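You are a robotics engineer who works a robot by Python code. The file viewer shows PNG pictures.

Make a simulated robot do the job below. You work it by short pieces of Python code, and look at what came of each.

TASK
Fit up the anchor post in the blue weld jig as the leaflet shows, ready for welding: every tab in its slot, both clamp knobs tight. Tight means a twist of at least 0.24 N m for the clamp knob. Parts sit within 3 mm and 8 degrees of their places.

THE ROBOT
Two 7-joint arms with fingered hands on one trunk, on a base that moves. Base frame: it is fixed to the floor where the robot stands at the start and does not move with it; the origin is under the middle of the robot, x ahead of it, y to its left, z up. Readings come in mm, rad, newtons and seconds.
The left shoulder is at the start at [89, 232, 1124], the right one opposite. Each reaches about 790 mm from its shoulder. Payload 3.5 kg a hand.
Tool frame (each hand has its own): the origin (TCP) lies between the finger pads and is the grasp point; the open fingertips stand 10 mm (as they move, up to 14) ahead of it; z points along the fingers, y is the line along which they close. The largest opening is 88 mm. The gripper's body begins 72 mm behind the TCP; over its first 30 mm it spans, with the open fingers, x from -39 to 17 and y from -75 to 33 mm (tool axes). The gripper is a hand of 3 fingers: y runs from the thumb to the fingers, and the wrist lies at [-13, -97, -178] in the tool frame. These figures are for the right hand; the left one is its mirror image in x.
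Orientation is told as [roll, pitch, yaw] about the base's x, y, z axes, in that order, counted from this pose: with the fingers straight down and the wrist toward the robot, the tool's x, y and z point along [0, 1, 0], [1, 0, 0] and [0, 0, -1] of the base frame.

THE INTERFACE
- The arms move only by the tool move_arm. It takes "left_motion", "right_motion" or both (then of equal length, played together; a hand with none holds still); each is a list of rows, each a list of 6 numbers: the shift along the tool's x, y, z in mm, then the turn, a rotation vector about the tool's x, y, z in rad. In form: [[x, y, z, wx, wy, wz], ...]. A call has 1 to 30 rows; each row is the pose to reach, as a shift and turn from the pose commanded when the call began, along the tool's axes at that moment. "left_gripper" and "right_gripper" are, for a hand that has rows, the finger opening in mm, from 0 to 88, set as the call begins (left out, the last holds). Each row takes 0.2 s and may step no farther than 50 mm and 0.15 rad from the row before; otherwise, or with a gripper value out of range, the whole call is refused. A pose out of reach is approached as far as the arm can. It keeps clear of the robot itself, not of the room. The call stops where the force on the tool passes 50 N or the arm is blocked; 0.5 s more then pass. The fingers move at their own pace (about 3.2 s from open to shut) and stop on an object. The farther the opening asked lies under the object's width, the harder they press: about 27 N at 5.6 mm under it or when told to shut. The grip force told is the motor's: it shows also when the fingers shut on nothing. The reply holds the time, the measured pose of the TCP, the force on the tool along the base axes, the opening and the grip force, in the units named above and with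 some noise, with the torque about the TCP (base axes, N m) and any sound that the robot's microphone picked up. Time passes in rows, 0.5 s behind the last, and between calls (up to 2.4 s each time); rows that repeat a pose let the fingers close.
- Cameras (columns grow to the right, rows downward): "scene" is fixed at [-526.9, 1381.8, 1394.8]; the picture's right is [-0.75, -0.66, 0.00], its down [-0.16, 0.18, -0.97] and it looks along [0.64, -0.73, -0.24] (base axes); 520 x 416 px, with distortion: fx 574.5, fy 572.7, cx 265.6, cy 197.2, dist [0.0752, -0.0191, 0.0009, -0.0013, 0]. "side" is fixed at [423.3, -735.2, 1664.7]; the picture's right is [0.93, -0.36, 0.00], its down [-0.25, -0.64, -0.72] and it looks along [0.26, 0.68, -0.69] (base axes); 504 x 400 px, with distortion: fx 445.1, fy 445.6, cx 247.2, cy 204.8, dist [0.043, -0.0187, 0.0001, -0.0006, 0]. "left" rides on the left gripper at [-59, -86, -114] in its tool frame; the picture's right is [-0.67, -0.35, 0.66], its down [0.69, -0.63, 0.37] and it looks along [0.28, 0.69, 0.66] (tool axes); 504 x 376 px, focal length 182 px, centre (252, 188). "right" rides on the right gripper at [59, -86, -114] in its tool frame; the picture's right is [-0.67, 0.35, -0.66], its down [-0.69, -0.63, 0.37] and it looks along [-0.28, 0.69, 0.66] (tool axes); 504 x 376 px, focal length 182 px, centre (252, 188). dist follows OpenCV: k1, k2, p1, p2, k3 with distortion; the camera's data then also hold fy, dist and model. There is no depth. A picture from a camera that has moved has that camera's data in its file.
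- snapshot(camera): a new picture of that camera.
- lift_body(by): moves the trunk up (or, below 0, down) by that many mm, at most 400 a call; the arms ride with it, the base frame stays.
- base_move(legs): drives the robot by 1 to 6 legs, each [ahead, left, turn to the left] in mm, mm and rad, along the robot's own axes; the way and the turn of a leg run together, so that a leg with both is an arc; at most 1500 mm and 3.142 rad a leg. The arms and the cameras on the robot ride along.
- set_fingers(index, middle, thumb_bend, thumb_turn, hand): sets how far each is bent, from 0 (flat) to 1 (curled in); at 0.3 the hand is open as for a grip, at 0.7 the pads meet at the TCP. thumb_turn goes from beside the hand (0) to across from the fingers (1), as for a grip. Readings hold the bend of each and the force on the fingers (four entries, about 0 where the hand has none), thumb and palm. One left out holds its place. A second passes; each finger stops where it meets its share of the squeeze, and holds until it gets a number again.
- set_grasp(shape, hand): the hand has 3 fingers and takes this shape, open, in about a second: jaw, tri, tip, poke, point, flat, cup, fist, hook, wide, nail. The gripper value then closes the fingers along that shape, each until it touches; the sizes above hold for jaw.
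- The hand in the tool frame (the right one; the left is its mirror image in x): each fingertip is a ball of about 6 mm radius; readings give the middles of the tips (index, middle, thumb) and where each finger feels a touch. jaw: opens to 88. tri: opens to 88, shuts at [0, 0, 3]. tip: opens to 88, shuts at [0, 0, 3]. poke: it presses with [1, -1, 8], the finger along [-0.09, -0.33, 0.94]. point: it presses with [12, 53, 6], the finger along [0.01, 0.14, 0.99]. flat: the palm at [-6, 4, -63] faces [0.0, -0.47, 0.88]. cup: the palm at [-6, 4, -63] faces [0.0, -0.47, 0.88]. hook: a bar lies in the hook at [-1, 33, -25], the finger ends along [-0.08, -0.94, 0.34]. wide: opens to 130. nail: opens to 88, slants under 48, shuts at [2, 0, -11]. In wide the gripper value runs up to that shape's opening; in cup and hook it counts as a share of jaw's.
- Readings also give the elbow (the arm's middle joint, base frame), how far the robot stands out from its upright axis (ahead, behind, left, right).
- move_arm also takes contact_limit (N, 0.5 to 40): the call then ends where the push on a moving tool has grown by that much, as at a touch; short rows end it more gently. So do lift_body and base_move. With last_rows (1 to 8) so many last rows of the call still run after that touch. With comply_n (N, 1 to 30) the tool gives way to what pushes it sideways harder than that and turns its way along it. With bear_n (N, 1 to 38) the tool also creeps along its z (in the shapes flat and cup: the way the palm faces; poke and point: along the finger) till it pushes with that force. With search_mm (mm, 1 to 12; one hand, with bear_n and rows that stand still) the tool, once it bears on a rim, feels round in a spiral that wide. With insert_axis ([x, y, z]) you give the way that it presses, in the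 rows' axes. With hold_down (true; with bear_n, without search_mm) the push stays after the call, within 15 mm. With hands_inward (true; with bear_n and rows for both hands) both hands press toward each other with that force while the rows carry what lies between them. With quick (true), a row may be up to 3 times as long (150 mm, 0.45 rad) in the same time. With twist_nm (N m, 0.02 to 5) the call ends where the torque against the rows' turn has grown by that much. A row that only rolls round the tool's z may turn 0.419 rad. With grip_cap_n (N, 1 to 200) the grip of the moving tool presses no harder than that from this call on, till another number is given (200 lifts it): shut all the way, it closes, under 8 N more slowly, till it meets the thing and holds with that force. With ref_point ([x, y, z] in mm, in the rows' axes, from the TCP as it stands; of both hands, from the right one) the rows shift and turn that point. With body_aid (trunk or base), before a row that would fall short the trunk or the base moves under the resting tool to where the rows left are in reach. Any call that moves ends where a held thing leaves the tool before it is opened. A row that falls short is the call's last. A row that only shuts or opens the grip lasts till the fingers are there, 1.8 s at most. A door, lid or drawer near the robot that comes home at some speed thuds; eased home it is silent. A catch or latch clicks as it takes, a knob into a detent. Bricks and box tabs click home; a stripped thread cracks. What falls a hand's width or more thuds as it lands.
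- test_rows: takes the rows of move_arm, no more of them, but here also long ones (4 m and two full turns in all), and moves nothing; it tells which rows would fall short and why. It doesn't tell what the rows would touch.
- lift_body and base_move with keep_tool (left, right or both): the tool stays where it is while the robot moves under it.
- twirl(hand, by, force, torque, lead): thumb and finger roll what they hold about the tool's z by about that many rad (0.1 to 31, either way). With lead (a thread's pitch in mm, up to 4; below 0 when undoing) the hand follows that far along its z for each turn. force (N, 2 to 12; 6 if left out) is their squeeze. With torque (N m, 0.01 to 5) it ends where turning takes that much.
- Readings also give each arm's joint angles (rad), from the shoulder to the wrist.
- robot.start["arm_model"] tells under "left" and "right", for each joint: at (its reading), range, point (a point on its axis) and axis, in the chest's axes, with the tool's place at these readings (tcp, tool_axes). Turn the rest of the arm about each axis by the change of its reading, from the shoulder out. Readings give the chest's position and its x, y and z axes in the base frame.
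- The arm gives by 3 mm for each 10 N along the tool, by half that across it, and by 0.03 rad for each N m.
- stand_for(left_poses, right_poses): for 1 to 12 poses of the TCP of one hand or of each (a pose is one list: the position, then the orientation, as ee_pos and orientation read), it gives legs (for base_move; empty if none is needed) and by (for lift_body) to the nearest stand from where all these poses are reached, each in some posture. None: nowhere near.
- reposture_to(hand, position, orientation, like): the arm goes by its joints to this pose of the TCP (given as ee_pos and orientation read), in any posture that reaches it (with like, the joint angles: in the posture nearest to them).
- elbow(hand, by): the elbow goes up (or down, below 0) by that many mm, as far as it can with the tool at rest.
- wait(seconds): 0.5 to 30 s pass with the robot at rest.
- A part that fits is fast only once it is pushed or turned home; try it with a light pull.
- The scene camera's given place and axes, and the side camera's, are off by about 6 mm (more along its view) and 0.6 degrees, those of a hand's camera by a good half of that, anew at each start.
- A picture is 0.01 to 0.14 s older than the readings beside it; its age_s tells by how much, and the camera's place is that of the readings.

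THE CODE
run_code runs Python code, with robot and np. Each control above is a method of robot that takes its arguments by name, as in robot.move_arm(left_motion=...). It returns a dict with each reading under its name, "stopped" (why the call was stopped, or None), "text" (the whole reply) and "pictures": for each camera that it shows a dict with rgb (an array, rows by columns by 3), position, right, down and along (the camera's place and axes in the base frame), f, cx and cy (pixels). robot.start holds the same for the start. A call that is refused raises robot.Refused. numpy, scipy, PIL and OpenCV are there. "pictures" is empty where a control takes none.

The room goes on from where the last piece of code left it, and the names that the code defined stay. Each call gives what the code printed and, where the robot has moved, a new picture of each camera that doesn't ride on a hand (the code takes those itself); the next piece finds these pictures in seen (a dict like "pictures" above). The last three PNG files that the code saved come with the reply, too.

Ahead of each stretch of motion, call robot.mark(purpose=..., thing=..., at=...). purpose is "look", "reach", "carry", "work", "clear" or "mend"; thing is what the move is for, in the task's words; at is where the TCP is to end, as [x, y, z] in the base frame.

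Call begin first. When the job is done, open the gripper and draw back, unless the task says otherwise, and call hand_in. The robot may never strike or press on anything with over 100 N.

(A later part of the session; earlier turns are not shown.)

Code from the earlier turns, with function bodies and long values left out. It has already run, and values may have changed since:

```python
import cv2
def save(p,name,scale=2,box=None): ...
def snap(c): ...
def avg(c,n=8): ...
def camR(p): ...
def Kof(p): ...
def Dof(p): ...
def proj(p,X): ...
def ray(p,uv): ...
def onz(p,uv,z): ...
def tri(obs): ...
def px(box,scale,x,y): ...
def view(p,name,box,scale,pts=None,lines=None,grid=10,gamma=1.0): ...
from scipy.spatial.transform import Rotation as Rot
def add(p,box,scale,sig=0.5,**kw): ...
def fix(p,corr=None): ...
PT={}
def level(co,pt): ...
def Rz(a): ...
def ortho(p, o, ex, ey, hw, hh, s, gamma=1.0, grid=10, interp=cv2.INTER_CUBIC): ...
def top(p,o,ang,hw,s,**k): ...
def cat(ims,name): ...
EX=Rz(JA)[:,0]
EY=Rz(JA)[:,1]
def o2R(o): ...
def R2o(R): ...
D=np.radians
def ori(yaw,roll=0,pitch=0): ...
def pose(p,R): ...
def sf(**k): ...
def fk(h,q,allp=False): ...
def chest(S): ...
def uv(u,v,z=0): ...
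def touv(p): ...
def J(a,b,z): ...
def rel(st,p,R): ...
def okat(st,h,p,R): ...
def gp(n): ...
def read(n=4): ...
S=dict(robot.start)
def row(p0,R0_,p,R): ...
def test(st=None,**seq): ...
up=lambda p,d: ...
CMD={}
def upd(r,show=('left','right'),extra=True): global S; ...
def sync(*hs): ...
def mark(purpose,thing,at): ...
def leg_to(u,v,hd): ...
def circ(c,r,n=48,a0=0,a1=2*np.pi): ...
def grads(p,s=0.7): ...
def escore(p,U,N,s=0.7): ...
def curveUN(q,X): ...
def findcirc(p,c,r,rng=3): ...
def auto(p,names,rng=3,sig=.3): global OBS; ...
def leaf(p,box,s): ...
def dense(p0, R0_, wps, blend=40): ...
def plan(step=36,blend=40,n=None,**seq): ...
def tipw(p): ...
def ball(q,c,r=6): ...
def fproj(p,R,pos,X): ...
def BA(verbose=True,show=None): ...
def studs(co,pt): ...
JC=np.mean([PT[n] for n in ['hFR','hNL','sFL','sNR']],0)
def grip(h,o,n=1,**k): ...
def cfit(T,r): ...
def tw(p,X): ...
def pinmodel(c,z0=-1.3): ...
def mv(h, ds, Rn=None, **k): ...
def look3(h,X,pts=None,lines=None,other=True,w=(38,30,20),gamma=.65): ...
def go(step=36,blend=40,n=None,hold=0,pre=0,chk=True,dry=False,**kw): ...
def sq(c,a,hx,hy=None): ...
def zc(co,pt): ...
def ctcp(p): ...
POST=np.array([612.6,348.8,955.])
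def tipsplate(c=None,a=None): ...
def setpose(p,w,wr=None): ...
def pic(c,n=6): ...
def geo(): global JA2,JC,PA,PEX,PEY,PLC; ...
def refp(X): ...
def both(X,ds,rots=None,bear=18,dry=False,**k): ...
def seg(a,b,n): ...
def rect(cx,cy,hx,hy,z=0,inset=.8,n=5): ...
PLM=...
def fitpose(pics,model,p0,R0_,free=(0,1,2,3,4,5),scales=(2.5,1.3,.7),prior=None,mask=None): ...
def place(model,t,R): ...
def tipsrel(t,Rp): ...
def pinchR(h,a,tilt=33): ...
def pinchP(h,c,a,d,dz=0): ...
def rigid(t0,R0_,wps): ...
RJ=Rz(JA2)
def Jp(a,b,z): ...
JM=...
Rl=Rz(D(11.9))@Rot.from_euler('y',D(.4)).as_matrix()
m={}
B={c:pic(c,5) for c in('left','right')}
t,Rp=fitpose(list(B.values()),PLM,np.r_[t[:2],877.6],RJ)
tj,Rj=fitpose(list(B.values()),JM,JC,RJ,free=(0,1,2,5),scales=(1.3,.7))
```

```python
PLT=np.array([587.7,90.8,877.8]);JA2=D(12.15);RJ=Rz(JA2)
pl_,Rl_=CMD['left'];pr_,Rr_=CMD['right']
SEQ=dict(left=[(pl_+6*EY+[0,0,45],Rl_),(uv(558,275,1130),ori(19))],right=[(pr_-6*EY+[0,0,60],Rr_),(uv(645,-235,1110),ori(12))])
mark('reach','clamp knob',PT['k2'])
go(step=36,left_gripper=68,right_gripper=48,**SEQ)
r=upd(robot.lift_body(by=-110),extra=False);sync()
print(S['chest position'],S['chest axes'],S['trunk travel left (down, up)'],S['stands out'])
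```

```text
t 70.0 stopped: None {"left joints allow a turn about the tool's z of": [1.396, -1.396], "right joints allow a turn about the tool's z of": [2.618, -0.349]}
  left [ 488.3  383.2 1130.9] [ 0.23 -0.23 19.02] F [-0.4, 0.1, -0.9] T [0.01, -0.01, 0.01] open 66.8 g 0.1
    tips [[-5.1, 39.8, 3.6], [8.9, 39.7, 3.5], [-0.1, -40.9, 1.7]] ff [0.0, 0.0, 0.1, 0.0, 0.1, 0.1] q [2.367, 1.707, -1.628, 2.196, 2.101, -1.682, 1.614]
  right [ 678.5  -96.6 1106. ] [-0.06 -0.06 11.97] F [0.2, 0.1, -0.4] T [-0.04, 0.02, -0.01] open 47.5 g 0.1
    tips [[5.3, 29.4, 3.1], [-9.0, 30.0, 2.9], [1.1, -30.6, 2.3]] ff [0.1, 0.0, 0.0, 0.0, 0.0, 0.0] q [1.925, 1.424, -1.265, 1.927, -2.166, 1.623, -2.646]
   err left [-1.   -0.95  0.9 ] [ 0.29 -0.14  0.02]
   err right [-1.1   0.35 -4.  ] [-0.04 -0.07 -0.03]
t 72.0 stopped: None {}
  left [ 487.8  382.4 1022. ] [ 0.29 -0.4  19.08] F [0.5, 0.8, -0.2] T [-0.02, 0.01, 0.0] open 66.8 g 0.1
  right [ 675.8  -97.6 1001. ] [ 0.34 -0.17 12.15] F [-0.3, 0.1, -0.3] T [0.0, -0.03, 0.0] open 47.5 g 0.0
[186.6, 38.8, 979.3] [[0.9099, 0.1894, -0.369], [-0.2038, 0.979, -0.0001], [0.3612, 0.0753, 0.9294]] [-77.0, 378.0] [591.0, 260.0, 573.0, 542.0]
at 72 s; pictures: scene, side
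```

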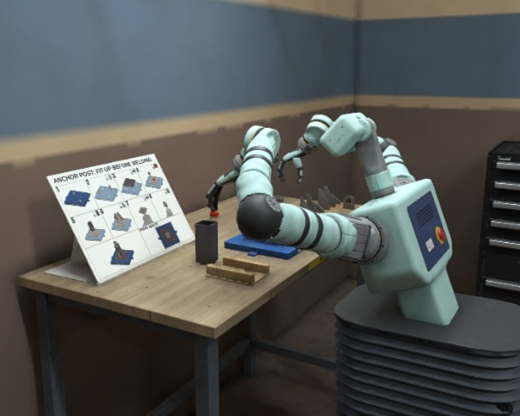

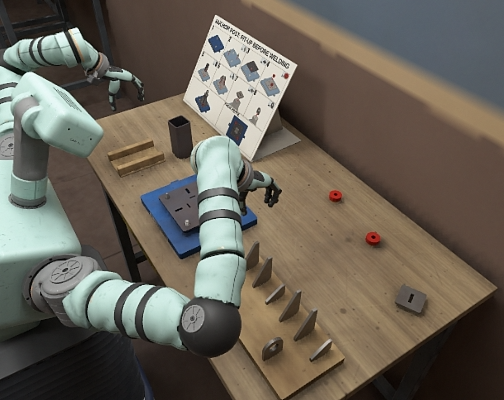

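```python
def rel(st,p,R):
    u,v,hd,dz=st; x,y,h0=S['robot x, y, heading'];M=Rz(h0-D(hd)); return M@(np.array(p)-uv(u,v,dz))+[x,y,0],M@R
print(S['left_elbow'],S['right_elbow'],S['right_joint angles'])
K1=np.r_[PT['k1'][:2],857];K2=np.r_[PT['k2'][:2],857];print(touv(K1),touv(K2))
JOB=[('k1 %d'%y,'right',K1,ori(y)) for y in(22,)]+[('k2','right',K2,ori(6)),('cap','right',PT['cap'],ori(36)),('cap-54','right',PT['cap'],ori(-54))]+[('sFL%d'%y,'right',Jp(56,56,897),ori(y)) for y in(0,50,100)]+[('sNR%d'%y,'right',Jp(-56,-56,897),ori(y)) for y in(-90,-45,0,45,90)]+[('post','left',up(POST,-25),ori(19)),('postJ','left',Jp(0,0,965),ori(12))]
for st in [(170,-60,12,0),(190,-60,12,0),(210,-60,12,0),(190,-130,12,0)]:
    print(st,[n for n,h,p,R in JOB if not okat(st,h,p,R)])
```

```text
[215.6, 563.9, 1089.9] [487.4, -387.6, 1089.0] [2.047, 1.553, -1.038, 2.075, -2.199, 1.85, -2.697]
[ 926.43 -187.57  857.  ] [ 903.06 -353.41  857.  ]
(170, -60, 12, 0) ['k1 22', 'k2', 'cap', 'cap-54', 'sNR45']
(190, -60, 12, 0) ['k1 22', 'cap', 'cap-54', 'sNR45', 'postJ']
(210, -60, 12, 0) ['k1 22', 'cap', 'sNR45', 'sNR90', 'postJ']
(190, -130, 12, 0) ['k1 22', 'cap']
at 72 s; pictures: scene, side
```

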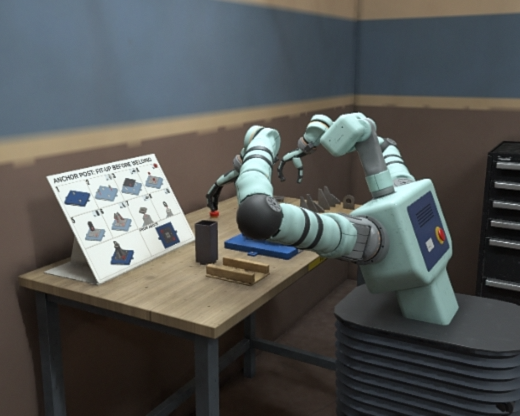

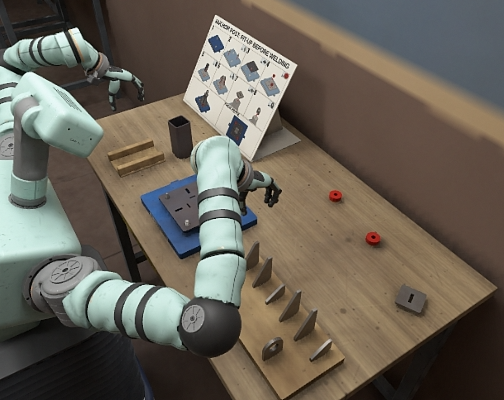

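```python
print(sf(right_poses=[pose(K1,ori(22)),pose(K2,ori(6))]))
for st in [(200,-100,22,0),(200,-140,24,0),(215,-120,20,0),(230,-110,12,0)]:
    print(st,[n for n,h,p,R in JOB if not okat(st,h,p,R)])
    print(test(st,right=[(up(K2,60),ori(6)),(K2,ori(6)),(up(K2,100),ori(6)),(Jp(-56,-56,950),ori(80)),(Jp(-56,-56,897),ori(80)),(Jp(-56,-56,950),ori(80)),(up(K1,60),ori(25)),(K1,ori(25)),(up(K1,90),ori(25)),(Jp(56,56,950),ori(60)),(Jp(56,56,897),ori(60))]))
```

```text
{'stopped': None, 'text': 'legs: [[150.0, 0.0, 0.0]]\nby: 0.0', 'legs': [[150.0, 0.0, 0.0]], 'by': 0.0}
(200, -100, 22, 0) ['sNR45', 'postJ']
right hand would fall short: row 4, 5, 6 (row 4: joint 4, 7 at its end (1 is at the shoulder); short by 10.0 mm and 0.035 rad; another posture of the arm reaches the last pose; with body_aid the robot looks for a place from which the rows are in reach)
right fingertips at the last pose, as now bent (base frame): [[571.0, 185.0, 890.0], [582.0, 176.0, 890.0], [536.0, 136.0, 891.0]]
(200, -140, 24, 0) ['sNR45', 'sNR90']
right hand would fall short: row 5 (row 5: joint 4, 7 at its end (1 is at the shoulder); short by 26.0 mm and 0.017 rad; another posture of the arm reaches the last pose; with body_aid the robot looks for a place from which the rows are in reach)
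right fingertips at the last pose, as now bent (base frame): [[576.0, 209.0, 890.0], [587.0, 200.0, 890.0], [540.0, 161.0, 891.0]]
(215, -120, 20, 0) ['sNR45', 'sNR90', 'postJ']
right hand would fall short: row 5, 6 (row 5: joint 4, 7 at its end (1 is at the shoulder); short by 37.0 mm and 0.0 rad; another posture of the arm reaches the last pose; with body_aid the robot looks for a place from which the rows are in reach)
right fingertips at the last pose, as now bent (base frame): [[549.0, 220.0, 890.0], [560.0, 212.0, 890.0], [515.0, 170.0, 891.0]]
(230, -110, 12, 0) ['sNR0', 'sNR45', 'postJ']
right hand would fall short: row 4, 6 (row 4: the arm would meet the robot's body; short by 22.0 mm and 0.07 rad; another posture of the arm reaches the last pose; with body_aid the robot looks for a place from which the rows are in reach)
right fingertips at the last pose, as now bent (base frame): [[504.0, 266.0, 890.0], [517.0, 260.0, 890.0], [478.0, 212.0, 891.0]]
at 72 s; pictures: scene, side
```

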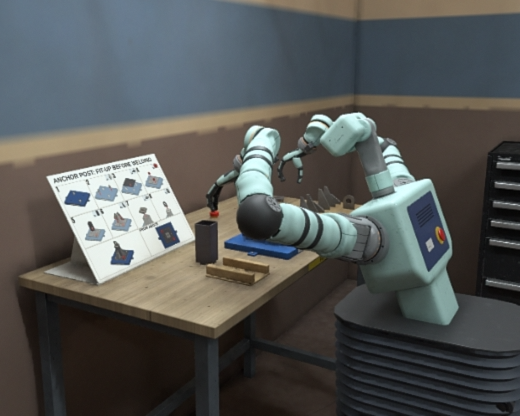

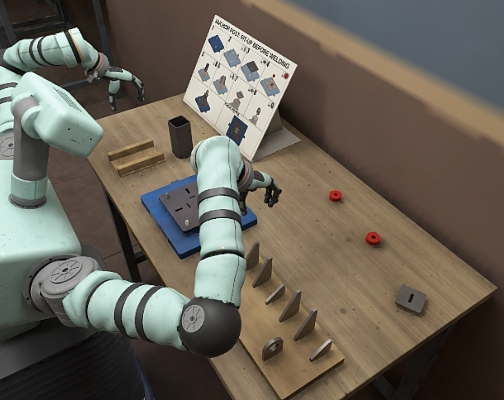

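```python
mark('reach','clamp knob',K1)
r=upd(robot.base_move(legs=[leg_to(200,-100,22)]),extra=False); sync()
print(S['robot x, y, heading'],touv(np.r_[S['robot x, y, heading'][:2],0]),S['right_elbow'])
print(test(right=[(up(K1,60),ori(25)),(K1,ori(25)),(up(K1,90),ori(25)),(Jp(56,56,950),ori(60)),(Jp(56,56,897),ori(60)),(Jp(56,56,950),ori(60)),(up(K2,60),ori(6)),(K2,ori(6))]))
```

```text
t 73.7 stopped: None {}
  left [ 531.   367.2 1021. ] [ 0.34  0.   29.16] F [-0.6, 0.1, 0.0] T [-0.01, 0.02, 0.01] open 66.8 g 0.2
  right [801.8 -70.8 997.5] [ 0.29  0.17 22.12] F [-0.4, 0.2, -0.6] T [0.0, -0.03, 0.0] open 47.5 g 0.1
[214.7, -53.6, 0.381] [199.03 -96.72   0.  ] [661.8, -386.0, 1089.0]
every row is in reach
right fingertips at the last pose, as now bent (base frame): [[984.0, -151.0, 855.0], [987.0, -165.0, 855.0], [925.0, -162.0, 856.0]]
at 74 s; pictures: scene, side
```

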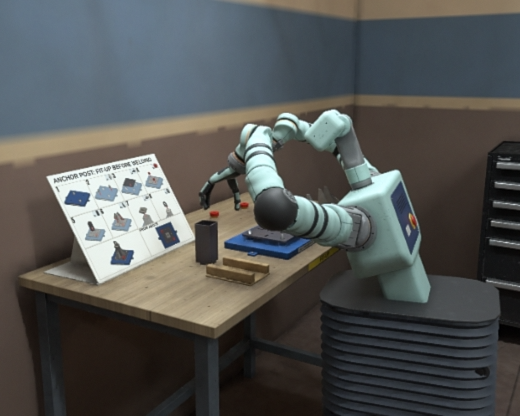

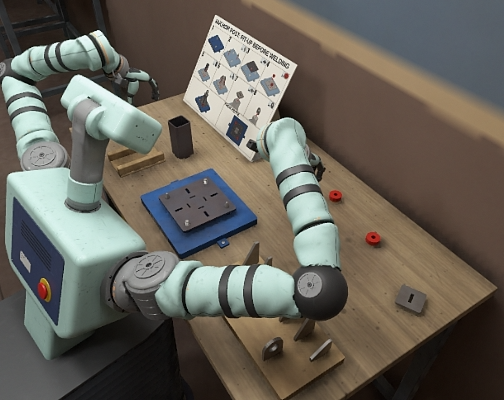

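```python
R=ori(25)
go(right=[(up(K1,45),R)],step=32,right_gripper=50)
print(S['right_elbow'])
B=pic('right');PT['k1'][2]=PT['k2'][2]=860
print(findcirc(B,PT['k1'],16,5),findcirc(B,PT['k1'],4.5,5))
view(fix(B),'a.png',(170,170,290,290),8,gamma=.8,lines=[circ(PT['k1'],16),circ(up(PT['k1'],-20),12)])
view(fix(B),'b.png',(0,0,504,376),2,gamma=.8,grid=20)
```

```text
t 76.4 stopped: None {"right joints allow a turn about the tool's z of": [1.92, -0.175]}
  right [946.2   8.1 902. ] [-0.17 -0.11 24.81] F [0.6, 0.7, -0.1] T [-0.02, -0.03, 0.03] open 49.2 g 0.0
    tips [[5.0, 31.0, 2.6], [-8.7, 31.6, 3.2], [-0.3, -31.7, 1.4]] ff [0.0, 0.0, 0.0, 0.0, 0.1, 0.0] q [1.866, 1.171, -1.157, 1.525, -2.309, 1.494, -2.796]
   err right [1.  0.6 0. ] [-0.11 -0.18 -0.19]
[723.2, -297.4, 1032.4]
(array([216.39, 232.75]), array([-0.13, -0.7 ]), np.float64(9.310266389197105)) (array([216.75, 232.56]), array([ 0.23, -0.89]), np.float64(14.353199855501368))
at 76 s; pictures: scene, side, a.png, b.png
```

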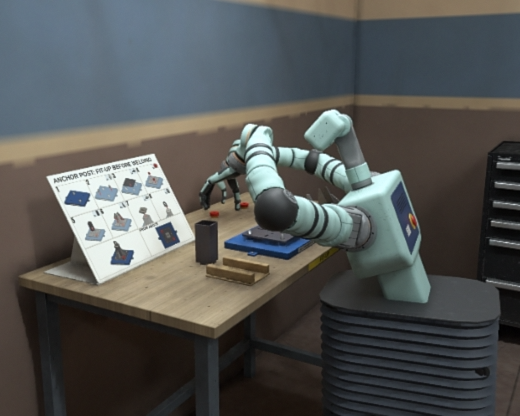

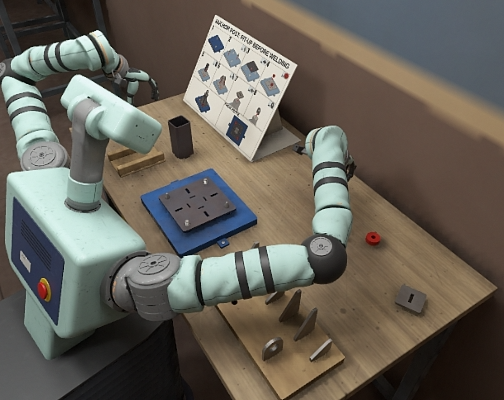

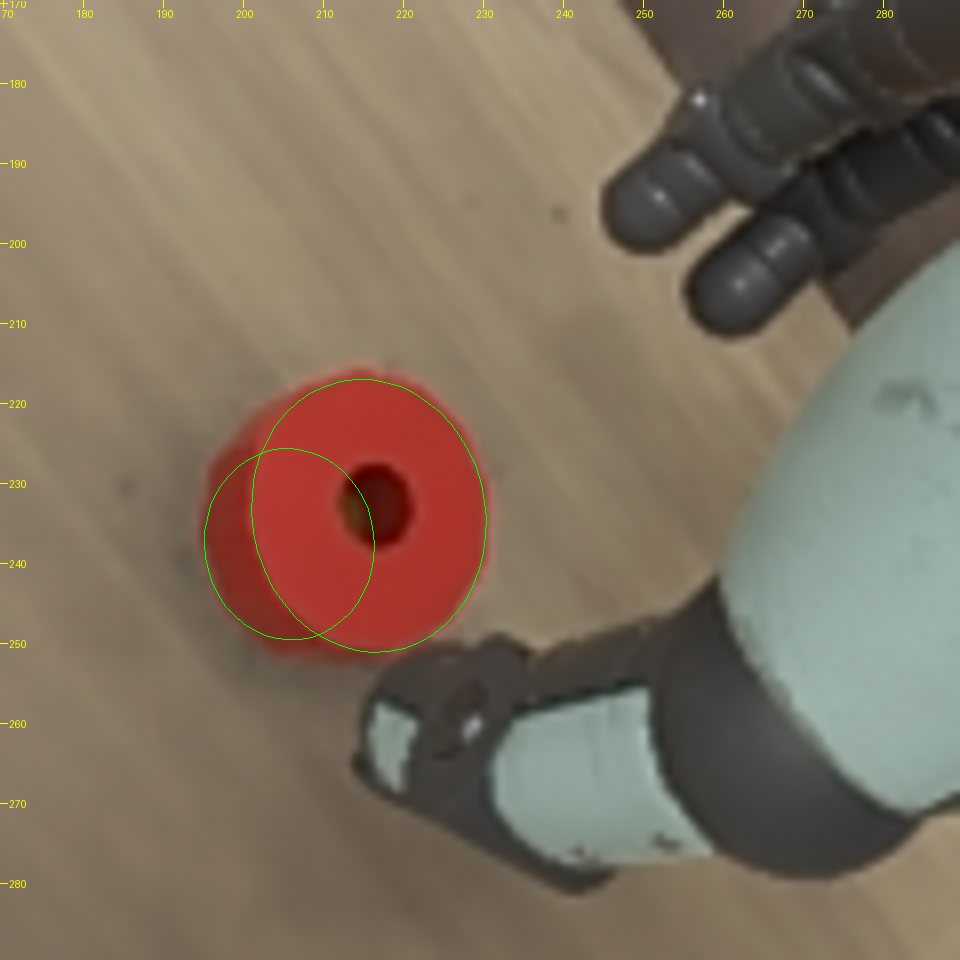

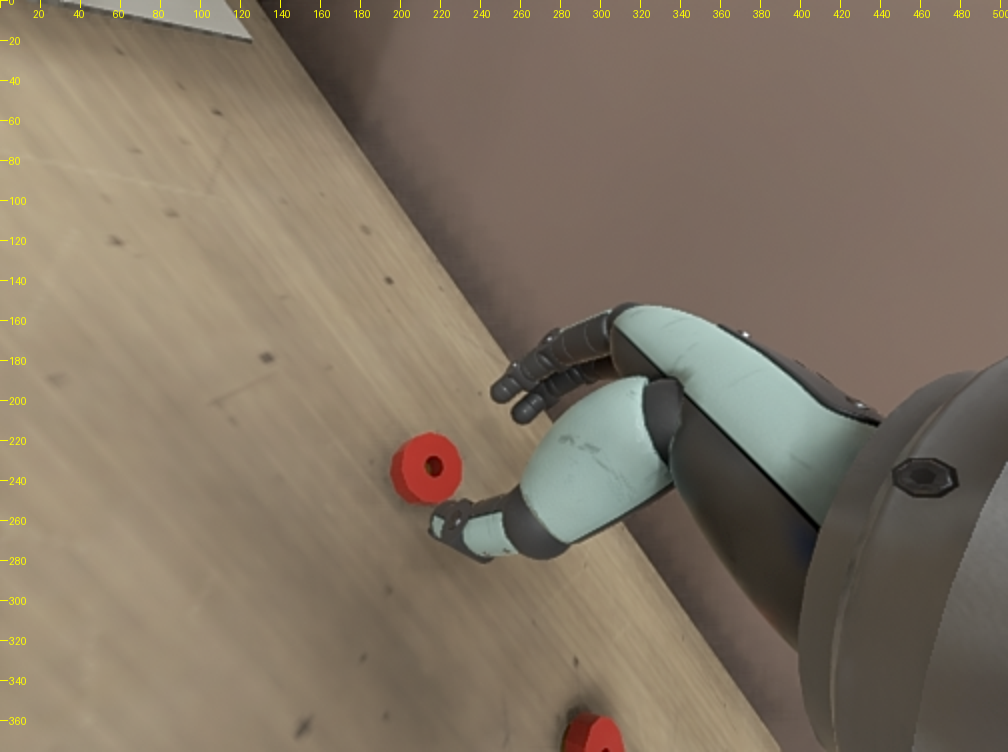

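```python
Kc=onz(fix(B),[216.7,232.6],860);print(Kc)
tgt=np.r_[Kc[:2],857]-R@np.array([-1.2,0,0])
mark('reach','clamp knob',tgt)
go(right=[(tgt,R)],n=4,right_gripper=44);print(S['right_elbow'])
grip('right',20,grip_cap_n=14);sync('right')
print(cfit([x for x in S['right_touch'] if x],16.3))
B=pic('right');view(fix(B),'a.png',(190,165,300,275),8,gamma=.8,lines=[circ(Kc,16.3),circ(Kc,5)])
```

```text
[945.79   8.1  860.  ]
t 77.6 stopped: None {"right joints allow a turn about the tool's z of": [1.92, -0.175]}
  right [943.5   6.8 857.2] [ 0.29 -0.06 25.32] F [-0.8, -0.1, -0.1] T [-0.02, -0.01, -0.02] open 44.5 g 0.1
    tips [[4.5, 27.8, 3.3], [-8.9, 28.1, 2.7], [-0.3, -29.1, 2.2]] ff [0.0, 0.0, 0.0, 0.0, 0.0, 0.0] q [1.773, 1.166, -1.161, 1.566, -2.337, 1.405, -2.721]
   err right [-1.78 -2.38  0.2 ] [0.28 0.07 0.32]
[727.3, -303.0, 1013.2]
t 79.1 stopped: None {'left_mean force': [-0.2, -0.04, 0.22], 'right_mean force': [0.15, 0.12, 0.18], 'right_touch': [[3.3, 15.6, 3.0], [-7.4, 15.3, 2.4], [0.1, -15.3, 2.1]], "right joints allow a turn about the tool's z of": [1.92, -0.175]}
  right [943.5   6.8 857.3] [ 0.29  0.11 25.21] F [0.6, 0.0, 0.6] T [0.02, 0.02, -0.02] open 27.4 g 13.9
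    tips [[5.7, 18.1, 2.8], [-9.1, 20.5, 2.2], [0.0, -20.1, 1.7]] ff [7.5, 4.7, 0.1, 0.0, 12.1, 0.0] q [1.773, 1.166, -1.159, 1.566, -2.335, 1.407, -2.721]
(array([-1.9 ,  0.35]), array([-0.19, -0.37, -0.53]))
at 79 s; pictures: scene, side, a.png
```

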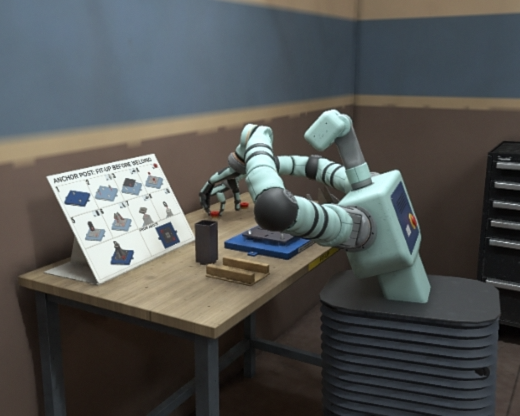

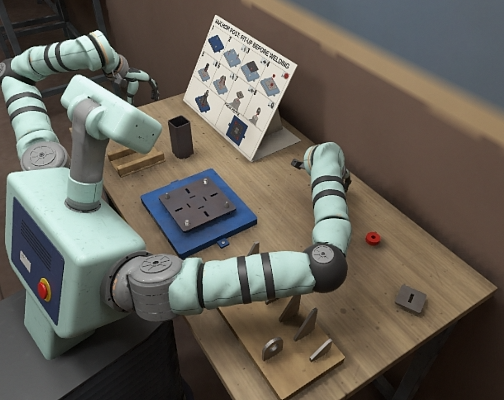

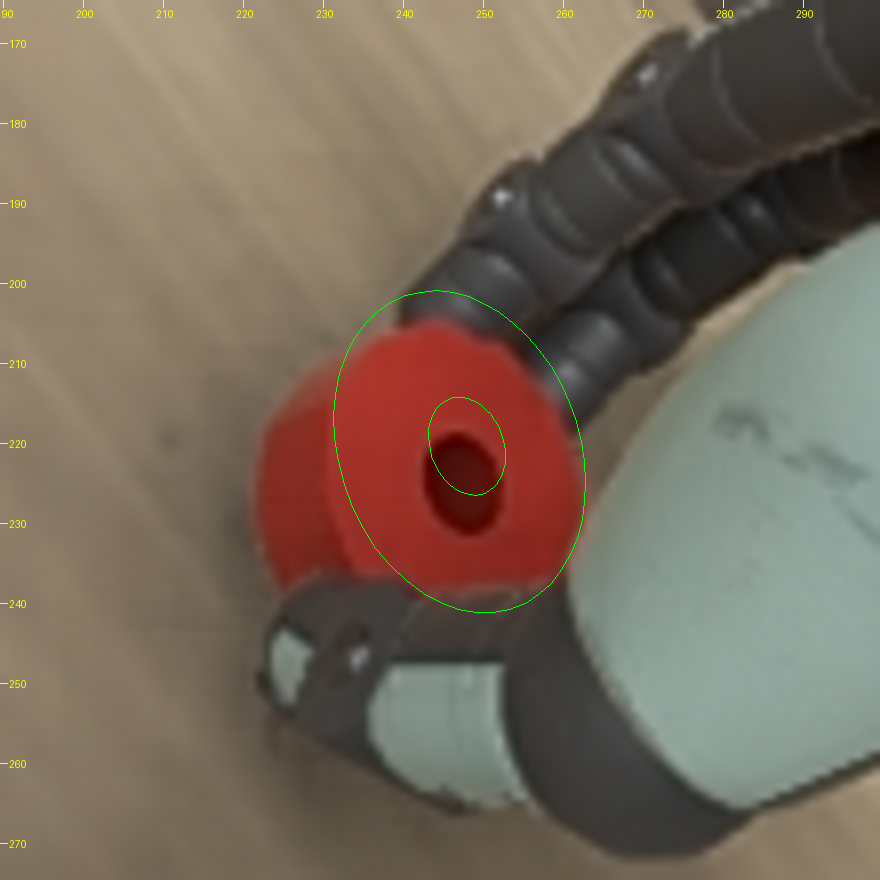

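```python
def intool(p,X): return p['R'].T@(X-ctcp(p))
u,d,s=findcirc(B,Kc,5,6);KT=intool(B,onz(fix(B),u,860));print(u,KT)
SFL=PLT+RJ@[56,56,0];SNR=PLT+RJ@[-56,-56,0]
for y in(60,75,90):
    print(y,test(right=[(up(K1,70),ori(25)),(up(SFL,60),ori(y)),(up(SFL,22),ori(y))]+[(up(SFL,22),ori(y-d)) for d in range(30,331,30)]).split('\n')[0])
```

```text
[247.43 224.93] [-1.72 -1.36 -2.59]
60 right hand would fall short: row 11, 12, 13, 14 (row 11: joint 7 at its end (1 is at the shoulder); short by 1.0 mm and 1.518 rad; another posture of the arm reaches the last pose; with body_aid the robot looks for a place from which the rows are in reach)
75 right hand would fall short: row 11, 12, 13, 14 (row 11: joint 7 at its end (1 is at the shoulder); short by 1.0 mm and 1.78 rad; another posture of the arm reaches the last pose; with body_aid the robot looks for a place from which the rows are in reach)
90 right hand would fall short: row 12, 13, 14 (row 12: joint 7 at its end (1 is at the shoulder); short by 1.0 mm and 1.518 rad; another posture of the arm reaches the last pose; with body_aid the robot looks for a place from which the rows are in reach)
at 79 s; pictures: scene, side
```

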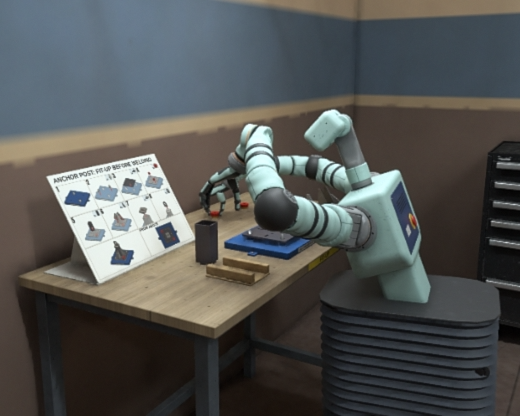

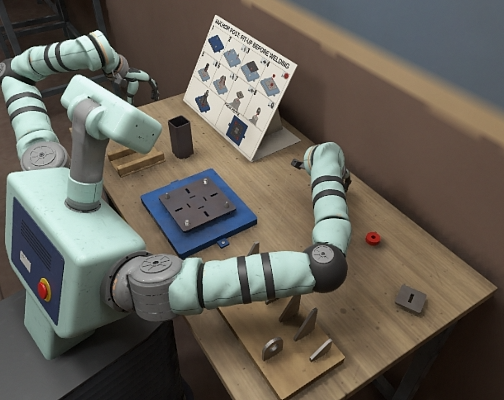

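```python
R=ori(65);p,Rc=CMD['right'];tgt=np.r_[SFL[:2],909]-R@np.array([-1.8,-.5,0])
mark('carry','clamp knob',np.r_[tgt[:2],902])
go(right=[(up(p,70)-10*EX,Rc),(up(tgt,25),R),(tgt,R)],step=32,blend=30,hold=1);print(S['right_elbow'])
def vis(p,model,t,R,keep):
    q=fix(p);out=[]
    for c in model:
        U=proj(q,c@R.T+t)
        if all(keep(u) for u in U): out.append(c)
    return out
def offhand(cam,m=0):
    poly=np.array([[215,236],[218,205],[235,180],[300,145],[330,145],[504,160],[504,376],[395,376],[395,300],[270,280],[222,262]],np.float32)
    if cam=='left': poly[:,0]=503-poly[:,0]
    return lambda u: cv2.pointPolygonTest(poly,(float(u[0]),float(u[1])),True)<-m and 2<u[0]<501 and 2<u[1]<373
def plate_in(p,model=None,m=0,free=(0,1,2,5)):
    md=vis(p,PLM[4:] if model is None else model,PLT,RJ,offhand(p['cam'],m))
    return fitpose([p],md,PLT,RJ,free=free)
B=pic('right');t,Rp=plate_in(B)
u,d,s=findcirc(B,ctcp(B)+B['R']@KT,5,4);Kw=onz(fix(B),u,ctcp(B)[2]+2.6);print(u,Kw,t+Rp@[56,56,0],ctcp(B)-B['tcp'])
view(fix(B),'a.png',(0,100,330,376),3.5,gamma=.8,lines=place(PLM,t,Rp)+[circ(Kw,5)],grid=20)
B2=pic('scene');view(fix(B2),'b.png',(225,200,275,250),14,gamma=.8,pts=[Kw,up(SFL,8)])
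```

```text
t 83.7 stopped: None {'right_touch': [[3.4, 15.5, 2.9], [-7.8, 16.1, 2.8], [-0.4, -15.9, 2.1]], "right joints allow a turn about the tool's z of": [6.109, -0.349]}
  right [628.8 162.1 907.2] [-0.06  0.17 64.8 ] F [0.4, -0.3, -0.2] T [0.0, -0.03, 0.01] open 27.0 g 14.3
    tips [[4.5, 18.7, 3.0], [-10.5, 20.5, 2.7], [0.0, -20.1, 1.7]] ff [7.9, 4.8, 0.0, 0.0, 12.6, 0.0] q [2.023, 0.815, -1.103, 2.112, -2.32, 1.616, -2.564]
   err right [-0.44  3.55 -1.8 ] [-0.18  0.02 -0.2 ]
[727.9, -184.6, 1047.5]
fit [587.25  89.69 876.48] [ 0.    0.   12.19] score 16.04
[247.29 225.24] [630.1  160.55 910.  ] [630.17 156.24 876.48] [0.75 0.77 0.2 ]
at 84 s; pictures: scene, side, a.png, b.png
```

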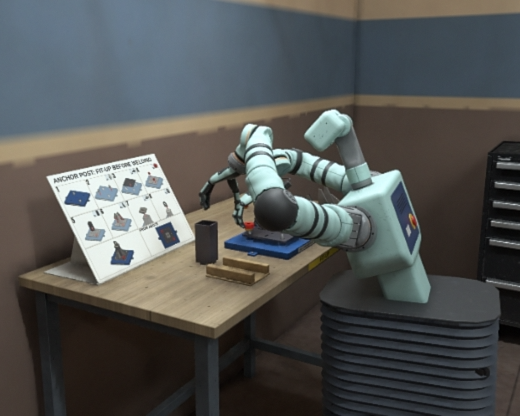

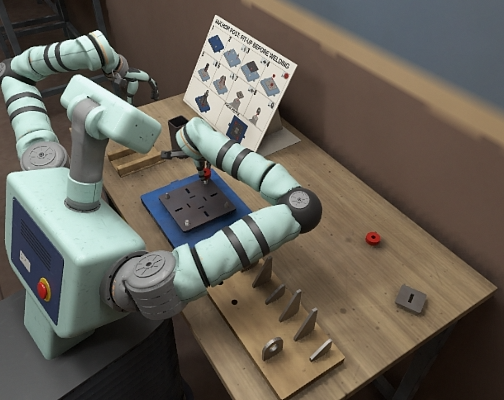

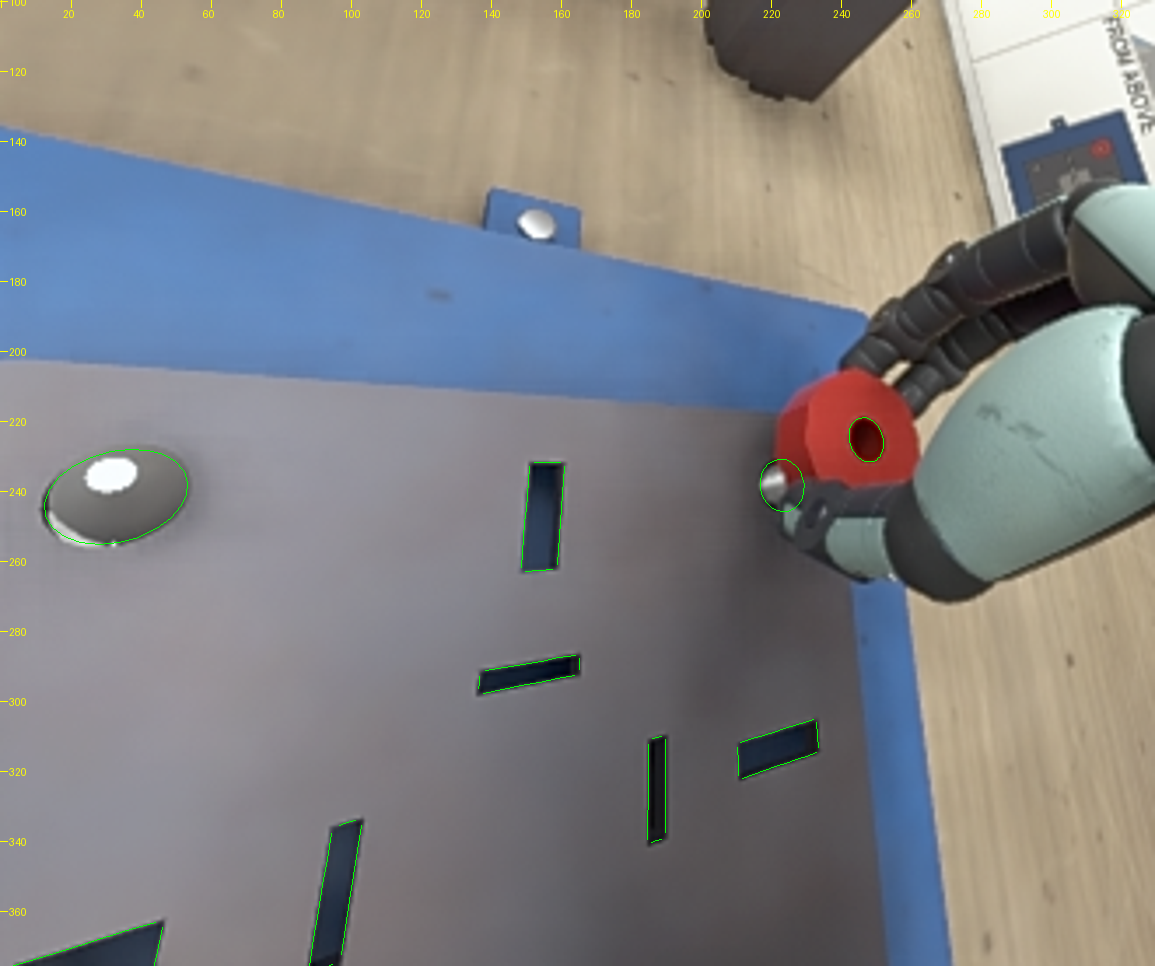

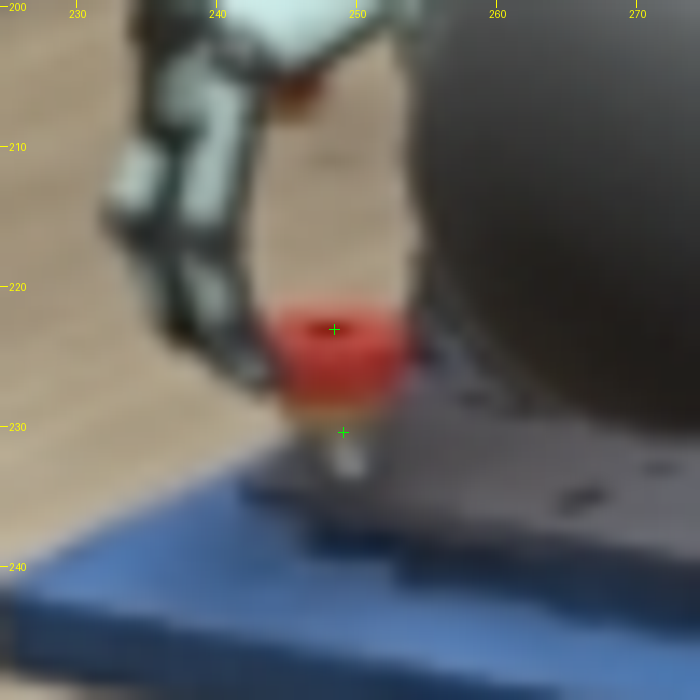

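```python
r=mv('right',[[-.2,-2,-1],[-.3,-3.4,-2.2],[-.3,-3.4,-4],[-.3,-3.4,-5.5],[-.3,-3.4,-7],[-.3,-3.4,-8.5],[-.3,-3.4,-10]],contact_limit=3)
def knobrel(ab,name='a.png'):
    B=pic('right');t,Rp=plate_in(B)
    u,d,s=findcirc(B,ctcp(B)+B['R']@KT,5,5);Kw=onz(fix(B),u,ctcp(B)[2]-KT[2]);off=Kw-(t+Rp@[*ab,0]);print('knob px',u,'rel. stud',off)
    view(fix(B),name,(170,160,300,290),6,gamma=.8,lines=place(PLM,t,Rp)+[circ(Kw,5),circ(Kw,16.3)],grid=20);return off
knobrel((56,56))
B2=pic('scene');view(fix(B2),'b.png',(225,200,275,250),14,gamma=.8,pts=[up(SFL,28),up(SFL,8)])
```

```text
t 85.4 stopped: stopped in row 6 (right hand): the force on the tool changed by as much as was asked; the commanded pose now lies on the row's line, as far along as the tool got {'right_touch': [[4.9, 14.7, 3.3], [-8.2, 15.7, 3.3], [-0.4, -15.9, 2.1]], "right joints allow a turn about the tool's z of": [6.109, -0.349], 'stopped in row 6 (right hand)': "the force on the tool changed by as much as was asked; the commanded pose now lies on the row's line, as far along as the tool got"}
  right [629.1 157.7 902.3] [-0.06  0.11 64.92] F [-1.6, -0.6, 1.7] T [0.01, 0.02, 0.03] open 27.0 g 14.6
    tips [[4.5, 18.7, 3.0], [-10.5, 20.5, 2.7], [0.0, -20.1, 1.7]] ff [8.4, 4.6, 0.1, 0.0, 13.0, 0.0] q [2.009, 0.826, -1.108, 2.133, -2.328, 1.607, -2.553]
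fit [588.04  88.81 877.37] [ 0.    0.   12.29] score 16.04
knob px [247.55 225.18] rel. stud [-0.32  0.26 27.81]
at 85 s; pictures: scene, side, a.png, b.png
```

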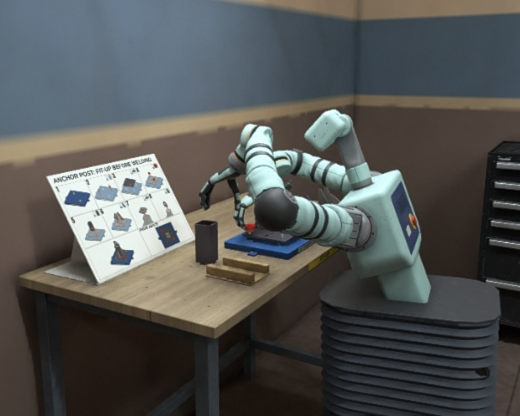

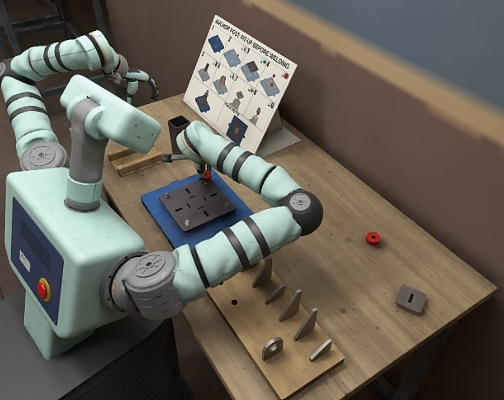

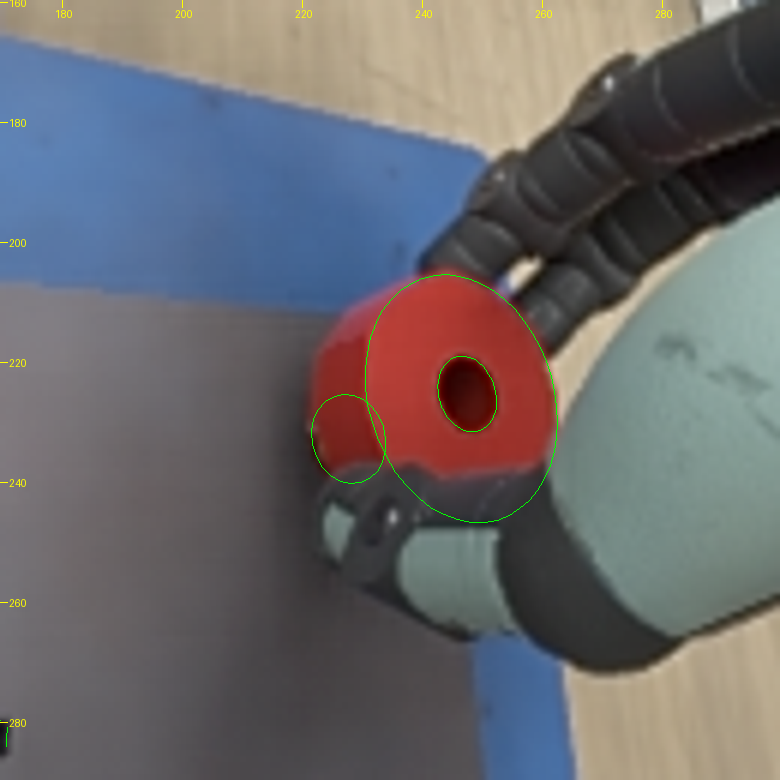

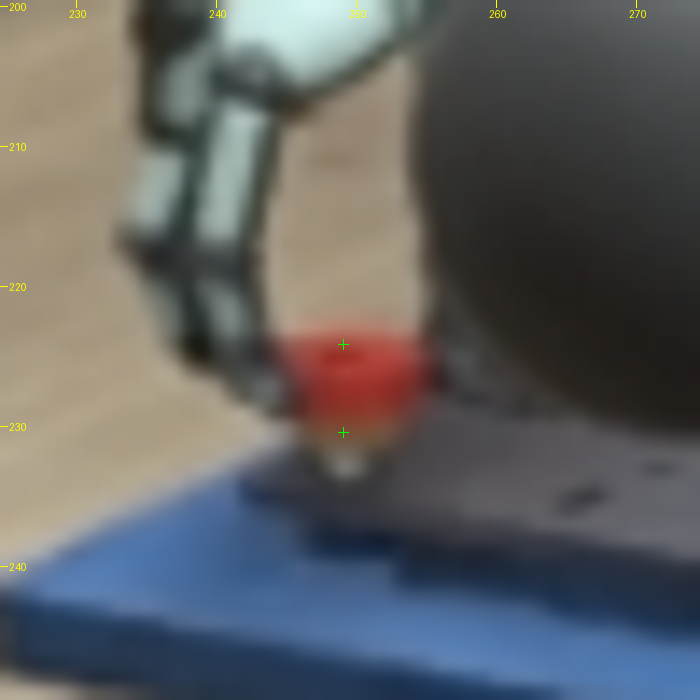

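```python
def roll(h,ang,step=.3,dz=0,ref=(-1.8,0,0),hold=0,**k):
    n=max(2,int(np.ceil(abs(ang)/step+1.2)))
    v=np.minimum(1,np.minimum(np.arange(n)+.8,n-np.arange(n)-.2)/1.8); f=list(np.cumsum(v)/v.sum())+[1]*hold
    r=robot.move_arm(**{h+'_motion':[[0,0,float(dz*a),0,0,float(ang*a)] for a in f]},ref_point=[float(x) for x in ref],**k);upd(r,show=[h]);sync(h);print('   elbow',S[h+'_elbow']);return r
mark('work','clamp knob',S['right_ee_pos'])
roll('right',2.9,step=.25,bear_n=4,twist_nm=.2,hold=1)
knobrel((56,56))
B2=pic('scene');view(fix(B2),'b.png',(225,200,275,250),14,gamma=.8,pts=[up(SFL,28),up(SFL,8)])
```

```text
t 88.4 stopped: None {'right_touch': [[3.6, 16.0, 3.3], [-7.6, 17.7, 3.4], [0.3, -16.2, 2.1]], "right joints allow a turn about the tool's z of": [3.142, -3.316]}
  right [632.6 157.  901.1] [   0.52   -0.34 -101.64] F [1.3, 1.5, 3.5] T [-0.01, -0.02, 0.02] open 26.9 g 14.2
    tips [[6.2, 18.4, 3.1], [-8.6, 19.6, 3.2], [0.4, -20.1, 2.2]] ff [8.4, 4.4, 0.0, 0.0, 13.8, 0.0] q [2.372, 0.321, -1.569, 1.215, -2.187, 2.887, -0.922]
   elbow [649.1, -37.3, 1101.9]
fit [-136945.18 -240163.62 -249802.74] [  0.     0.   -81.13] score 19.09
knob px [247.39 224.47] rel. stud [137513.14 240368.92 250706.82]
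at 88 s; pictures: scene, side, a.png, b.png
```

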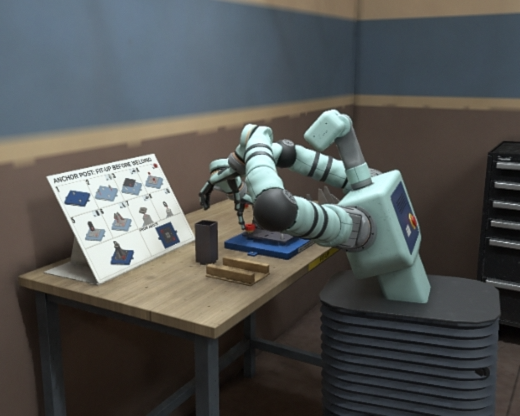

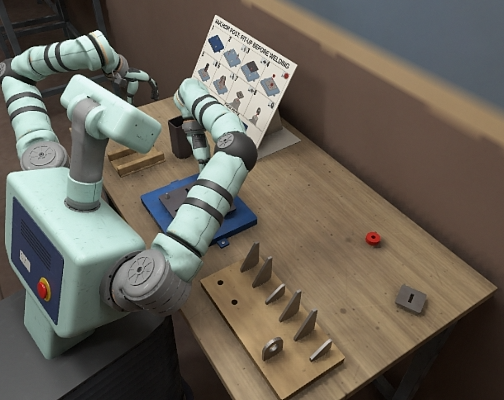

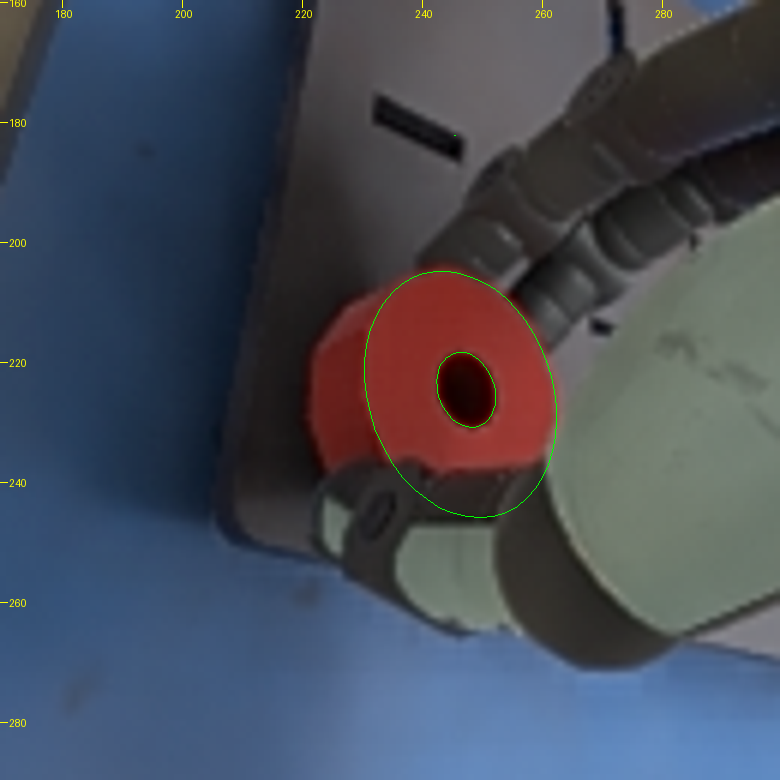

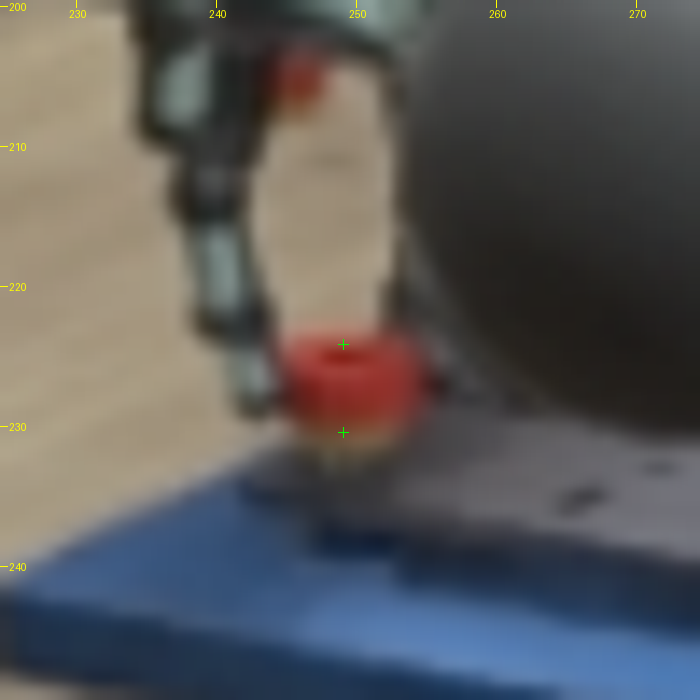

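```python
r=mv('right',[[0,0,1.3],[0,0,2.6],[0,0,2.6],[0,0,2.6]])
```

```text
t 89.3 stopped: None {'left_mean force': [0.36, -0.19, -0.25], 'right_mean force': [0.22, 0.61, -1.07], 'right_touch': [[4.4, 15.8, 3.1], [-8.6, 17.0, 3.0], [0.3, -15.6, 1.2]], "right joints allow a turn about the tool's z of": [3.142, -3.316]}
  right [633.2 157.5 901.6] [   0.4    -0.23 -101.24] F [-0.3, 1.1, -1.6] T [-0.02, -0.01, 0.02] open 26.8 g 13.7
    tips [[6.2, 18.4, 3.1], [-8.6, 19.6, 3.2], [0.4, -20.1, 2.2]] ff [7.8, 4.4, 0.0, 0.0, 12.9, 0.1] q [2.391, 0.323, -1.595, 1.215, -2.114, 2.829, -0.887]
at 89 s; pictures: scene, side
```

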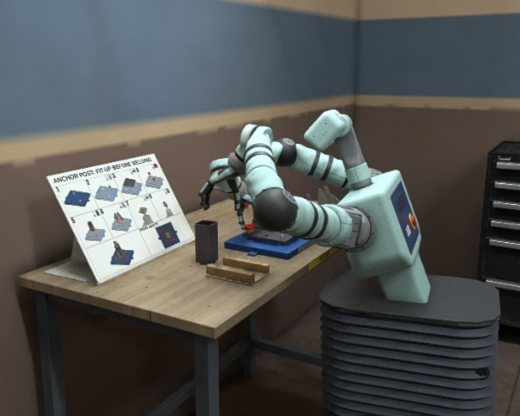

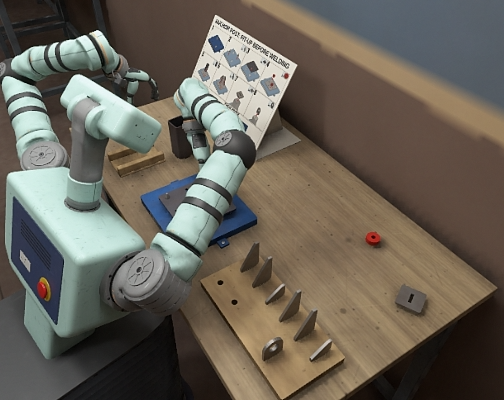

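```python
mark('work','clamp knob',np.r_[SFL[:2],896])
upd(robot.set_grasp(shape='tip',hand='right'),show=['right']);sync('right')
KA=np.array([630.9,157.3,901.5])
go(right=[(KA,ori(-35)),(KA,ori(35))],step=42,right_gripper=46,hold=1)
B=pic('right');t,Rp=plate_in(B);print(intool(B,t+Rp@[56,56,27]))
view(fix(B),'a.png',(170,160,300,290),6,gamma=.8,lines=place(PLM,t,Rp)+[circ(t+Rp@[56,56,27],5)],grid=20)
```

```text
t 90.2 stopped: None {}
  right [634.2 157.6 902.6] [   0.29   -0.29 -101.36] F [-1.6, 0.3, 0.1] T [-0.01, 0.01, 0.01] open 78.0 g 0.1
    tips [[0.2, 48.6, 1.6], [-6.7, -2.4, -36.2], [1.6, -45.3, 1.9]] ff [0.1, 0.1, 0.0, 0.0, 0.0, 0.1] q [2.391, 0.321, -1.599, 1.21, -2.114, 2.829, -0.892]
t 94.4 stopped: None {"right joints allow a turn about the tool's z of": [5.585, -0.873]}
  right [629.5 156.3 900.5] [ 0.06 -0.06 35.07] F [0.0, -0.2, -0.7] T [0.02, -0.01, -0.03] open 44.6 g 0.1
    tips [[-0.1, 29.8, 3.0], [-6.8, -3.6, -39.4], [0.0, -29.0, 2.3]] ff [0.1, 0.0, 0.0, 0.0, 0.1, 0.0] q [2.47, 0.777, -1.557, 2.126, -2.215, 1.555, -1.868]
   err right [-1.4 -1.  -1. ] [ 0.08 -0.01  0.07]
fit [587.01  88.65 877.12] [ 0.    0.   12.16] score 15.89
[-0.69 -0.8  -3.51]
at 94 s; pictures: scene, side, a.png
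```

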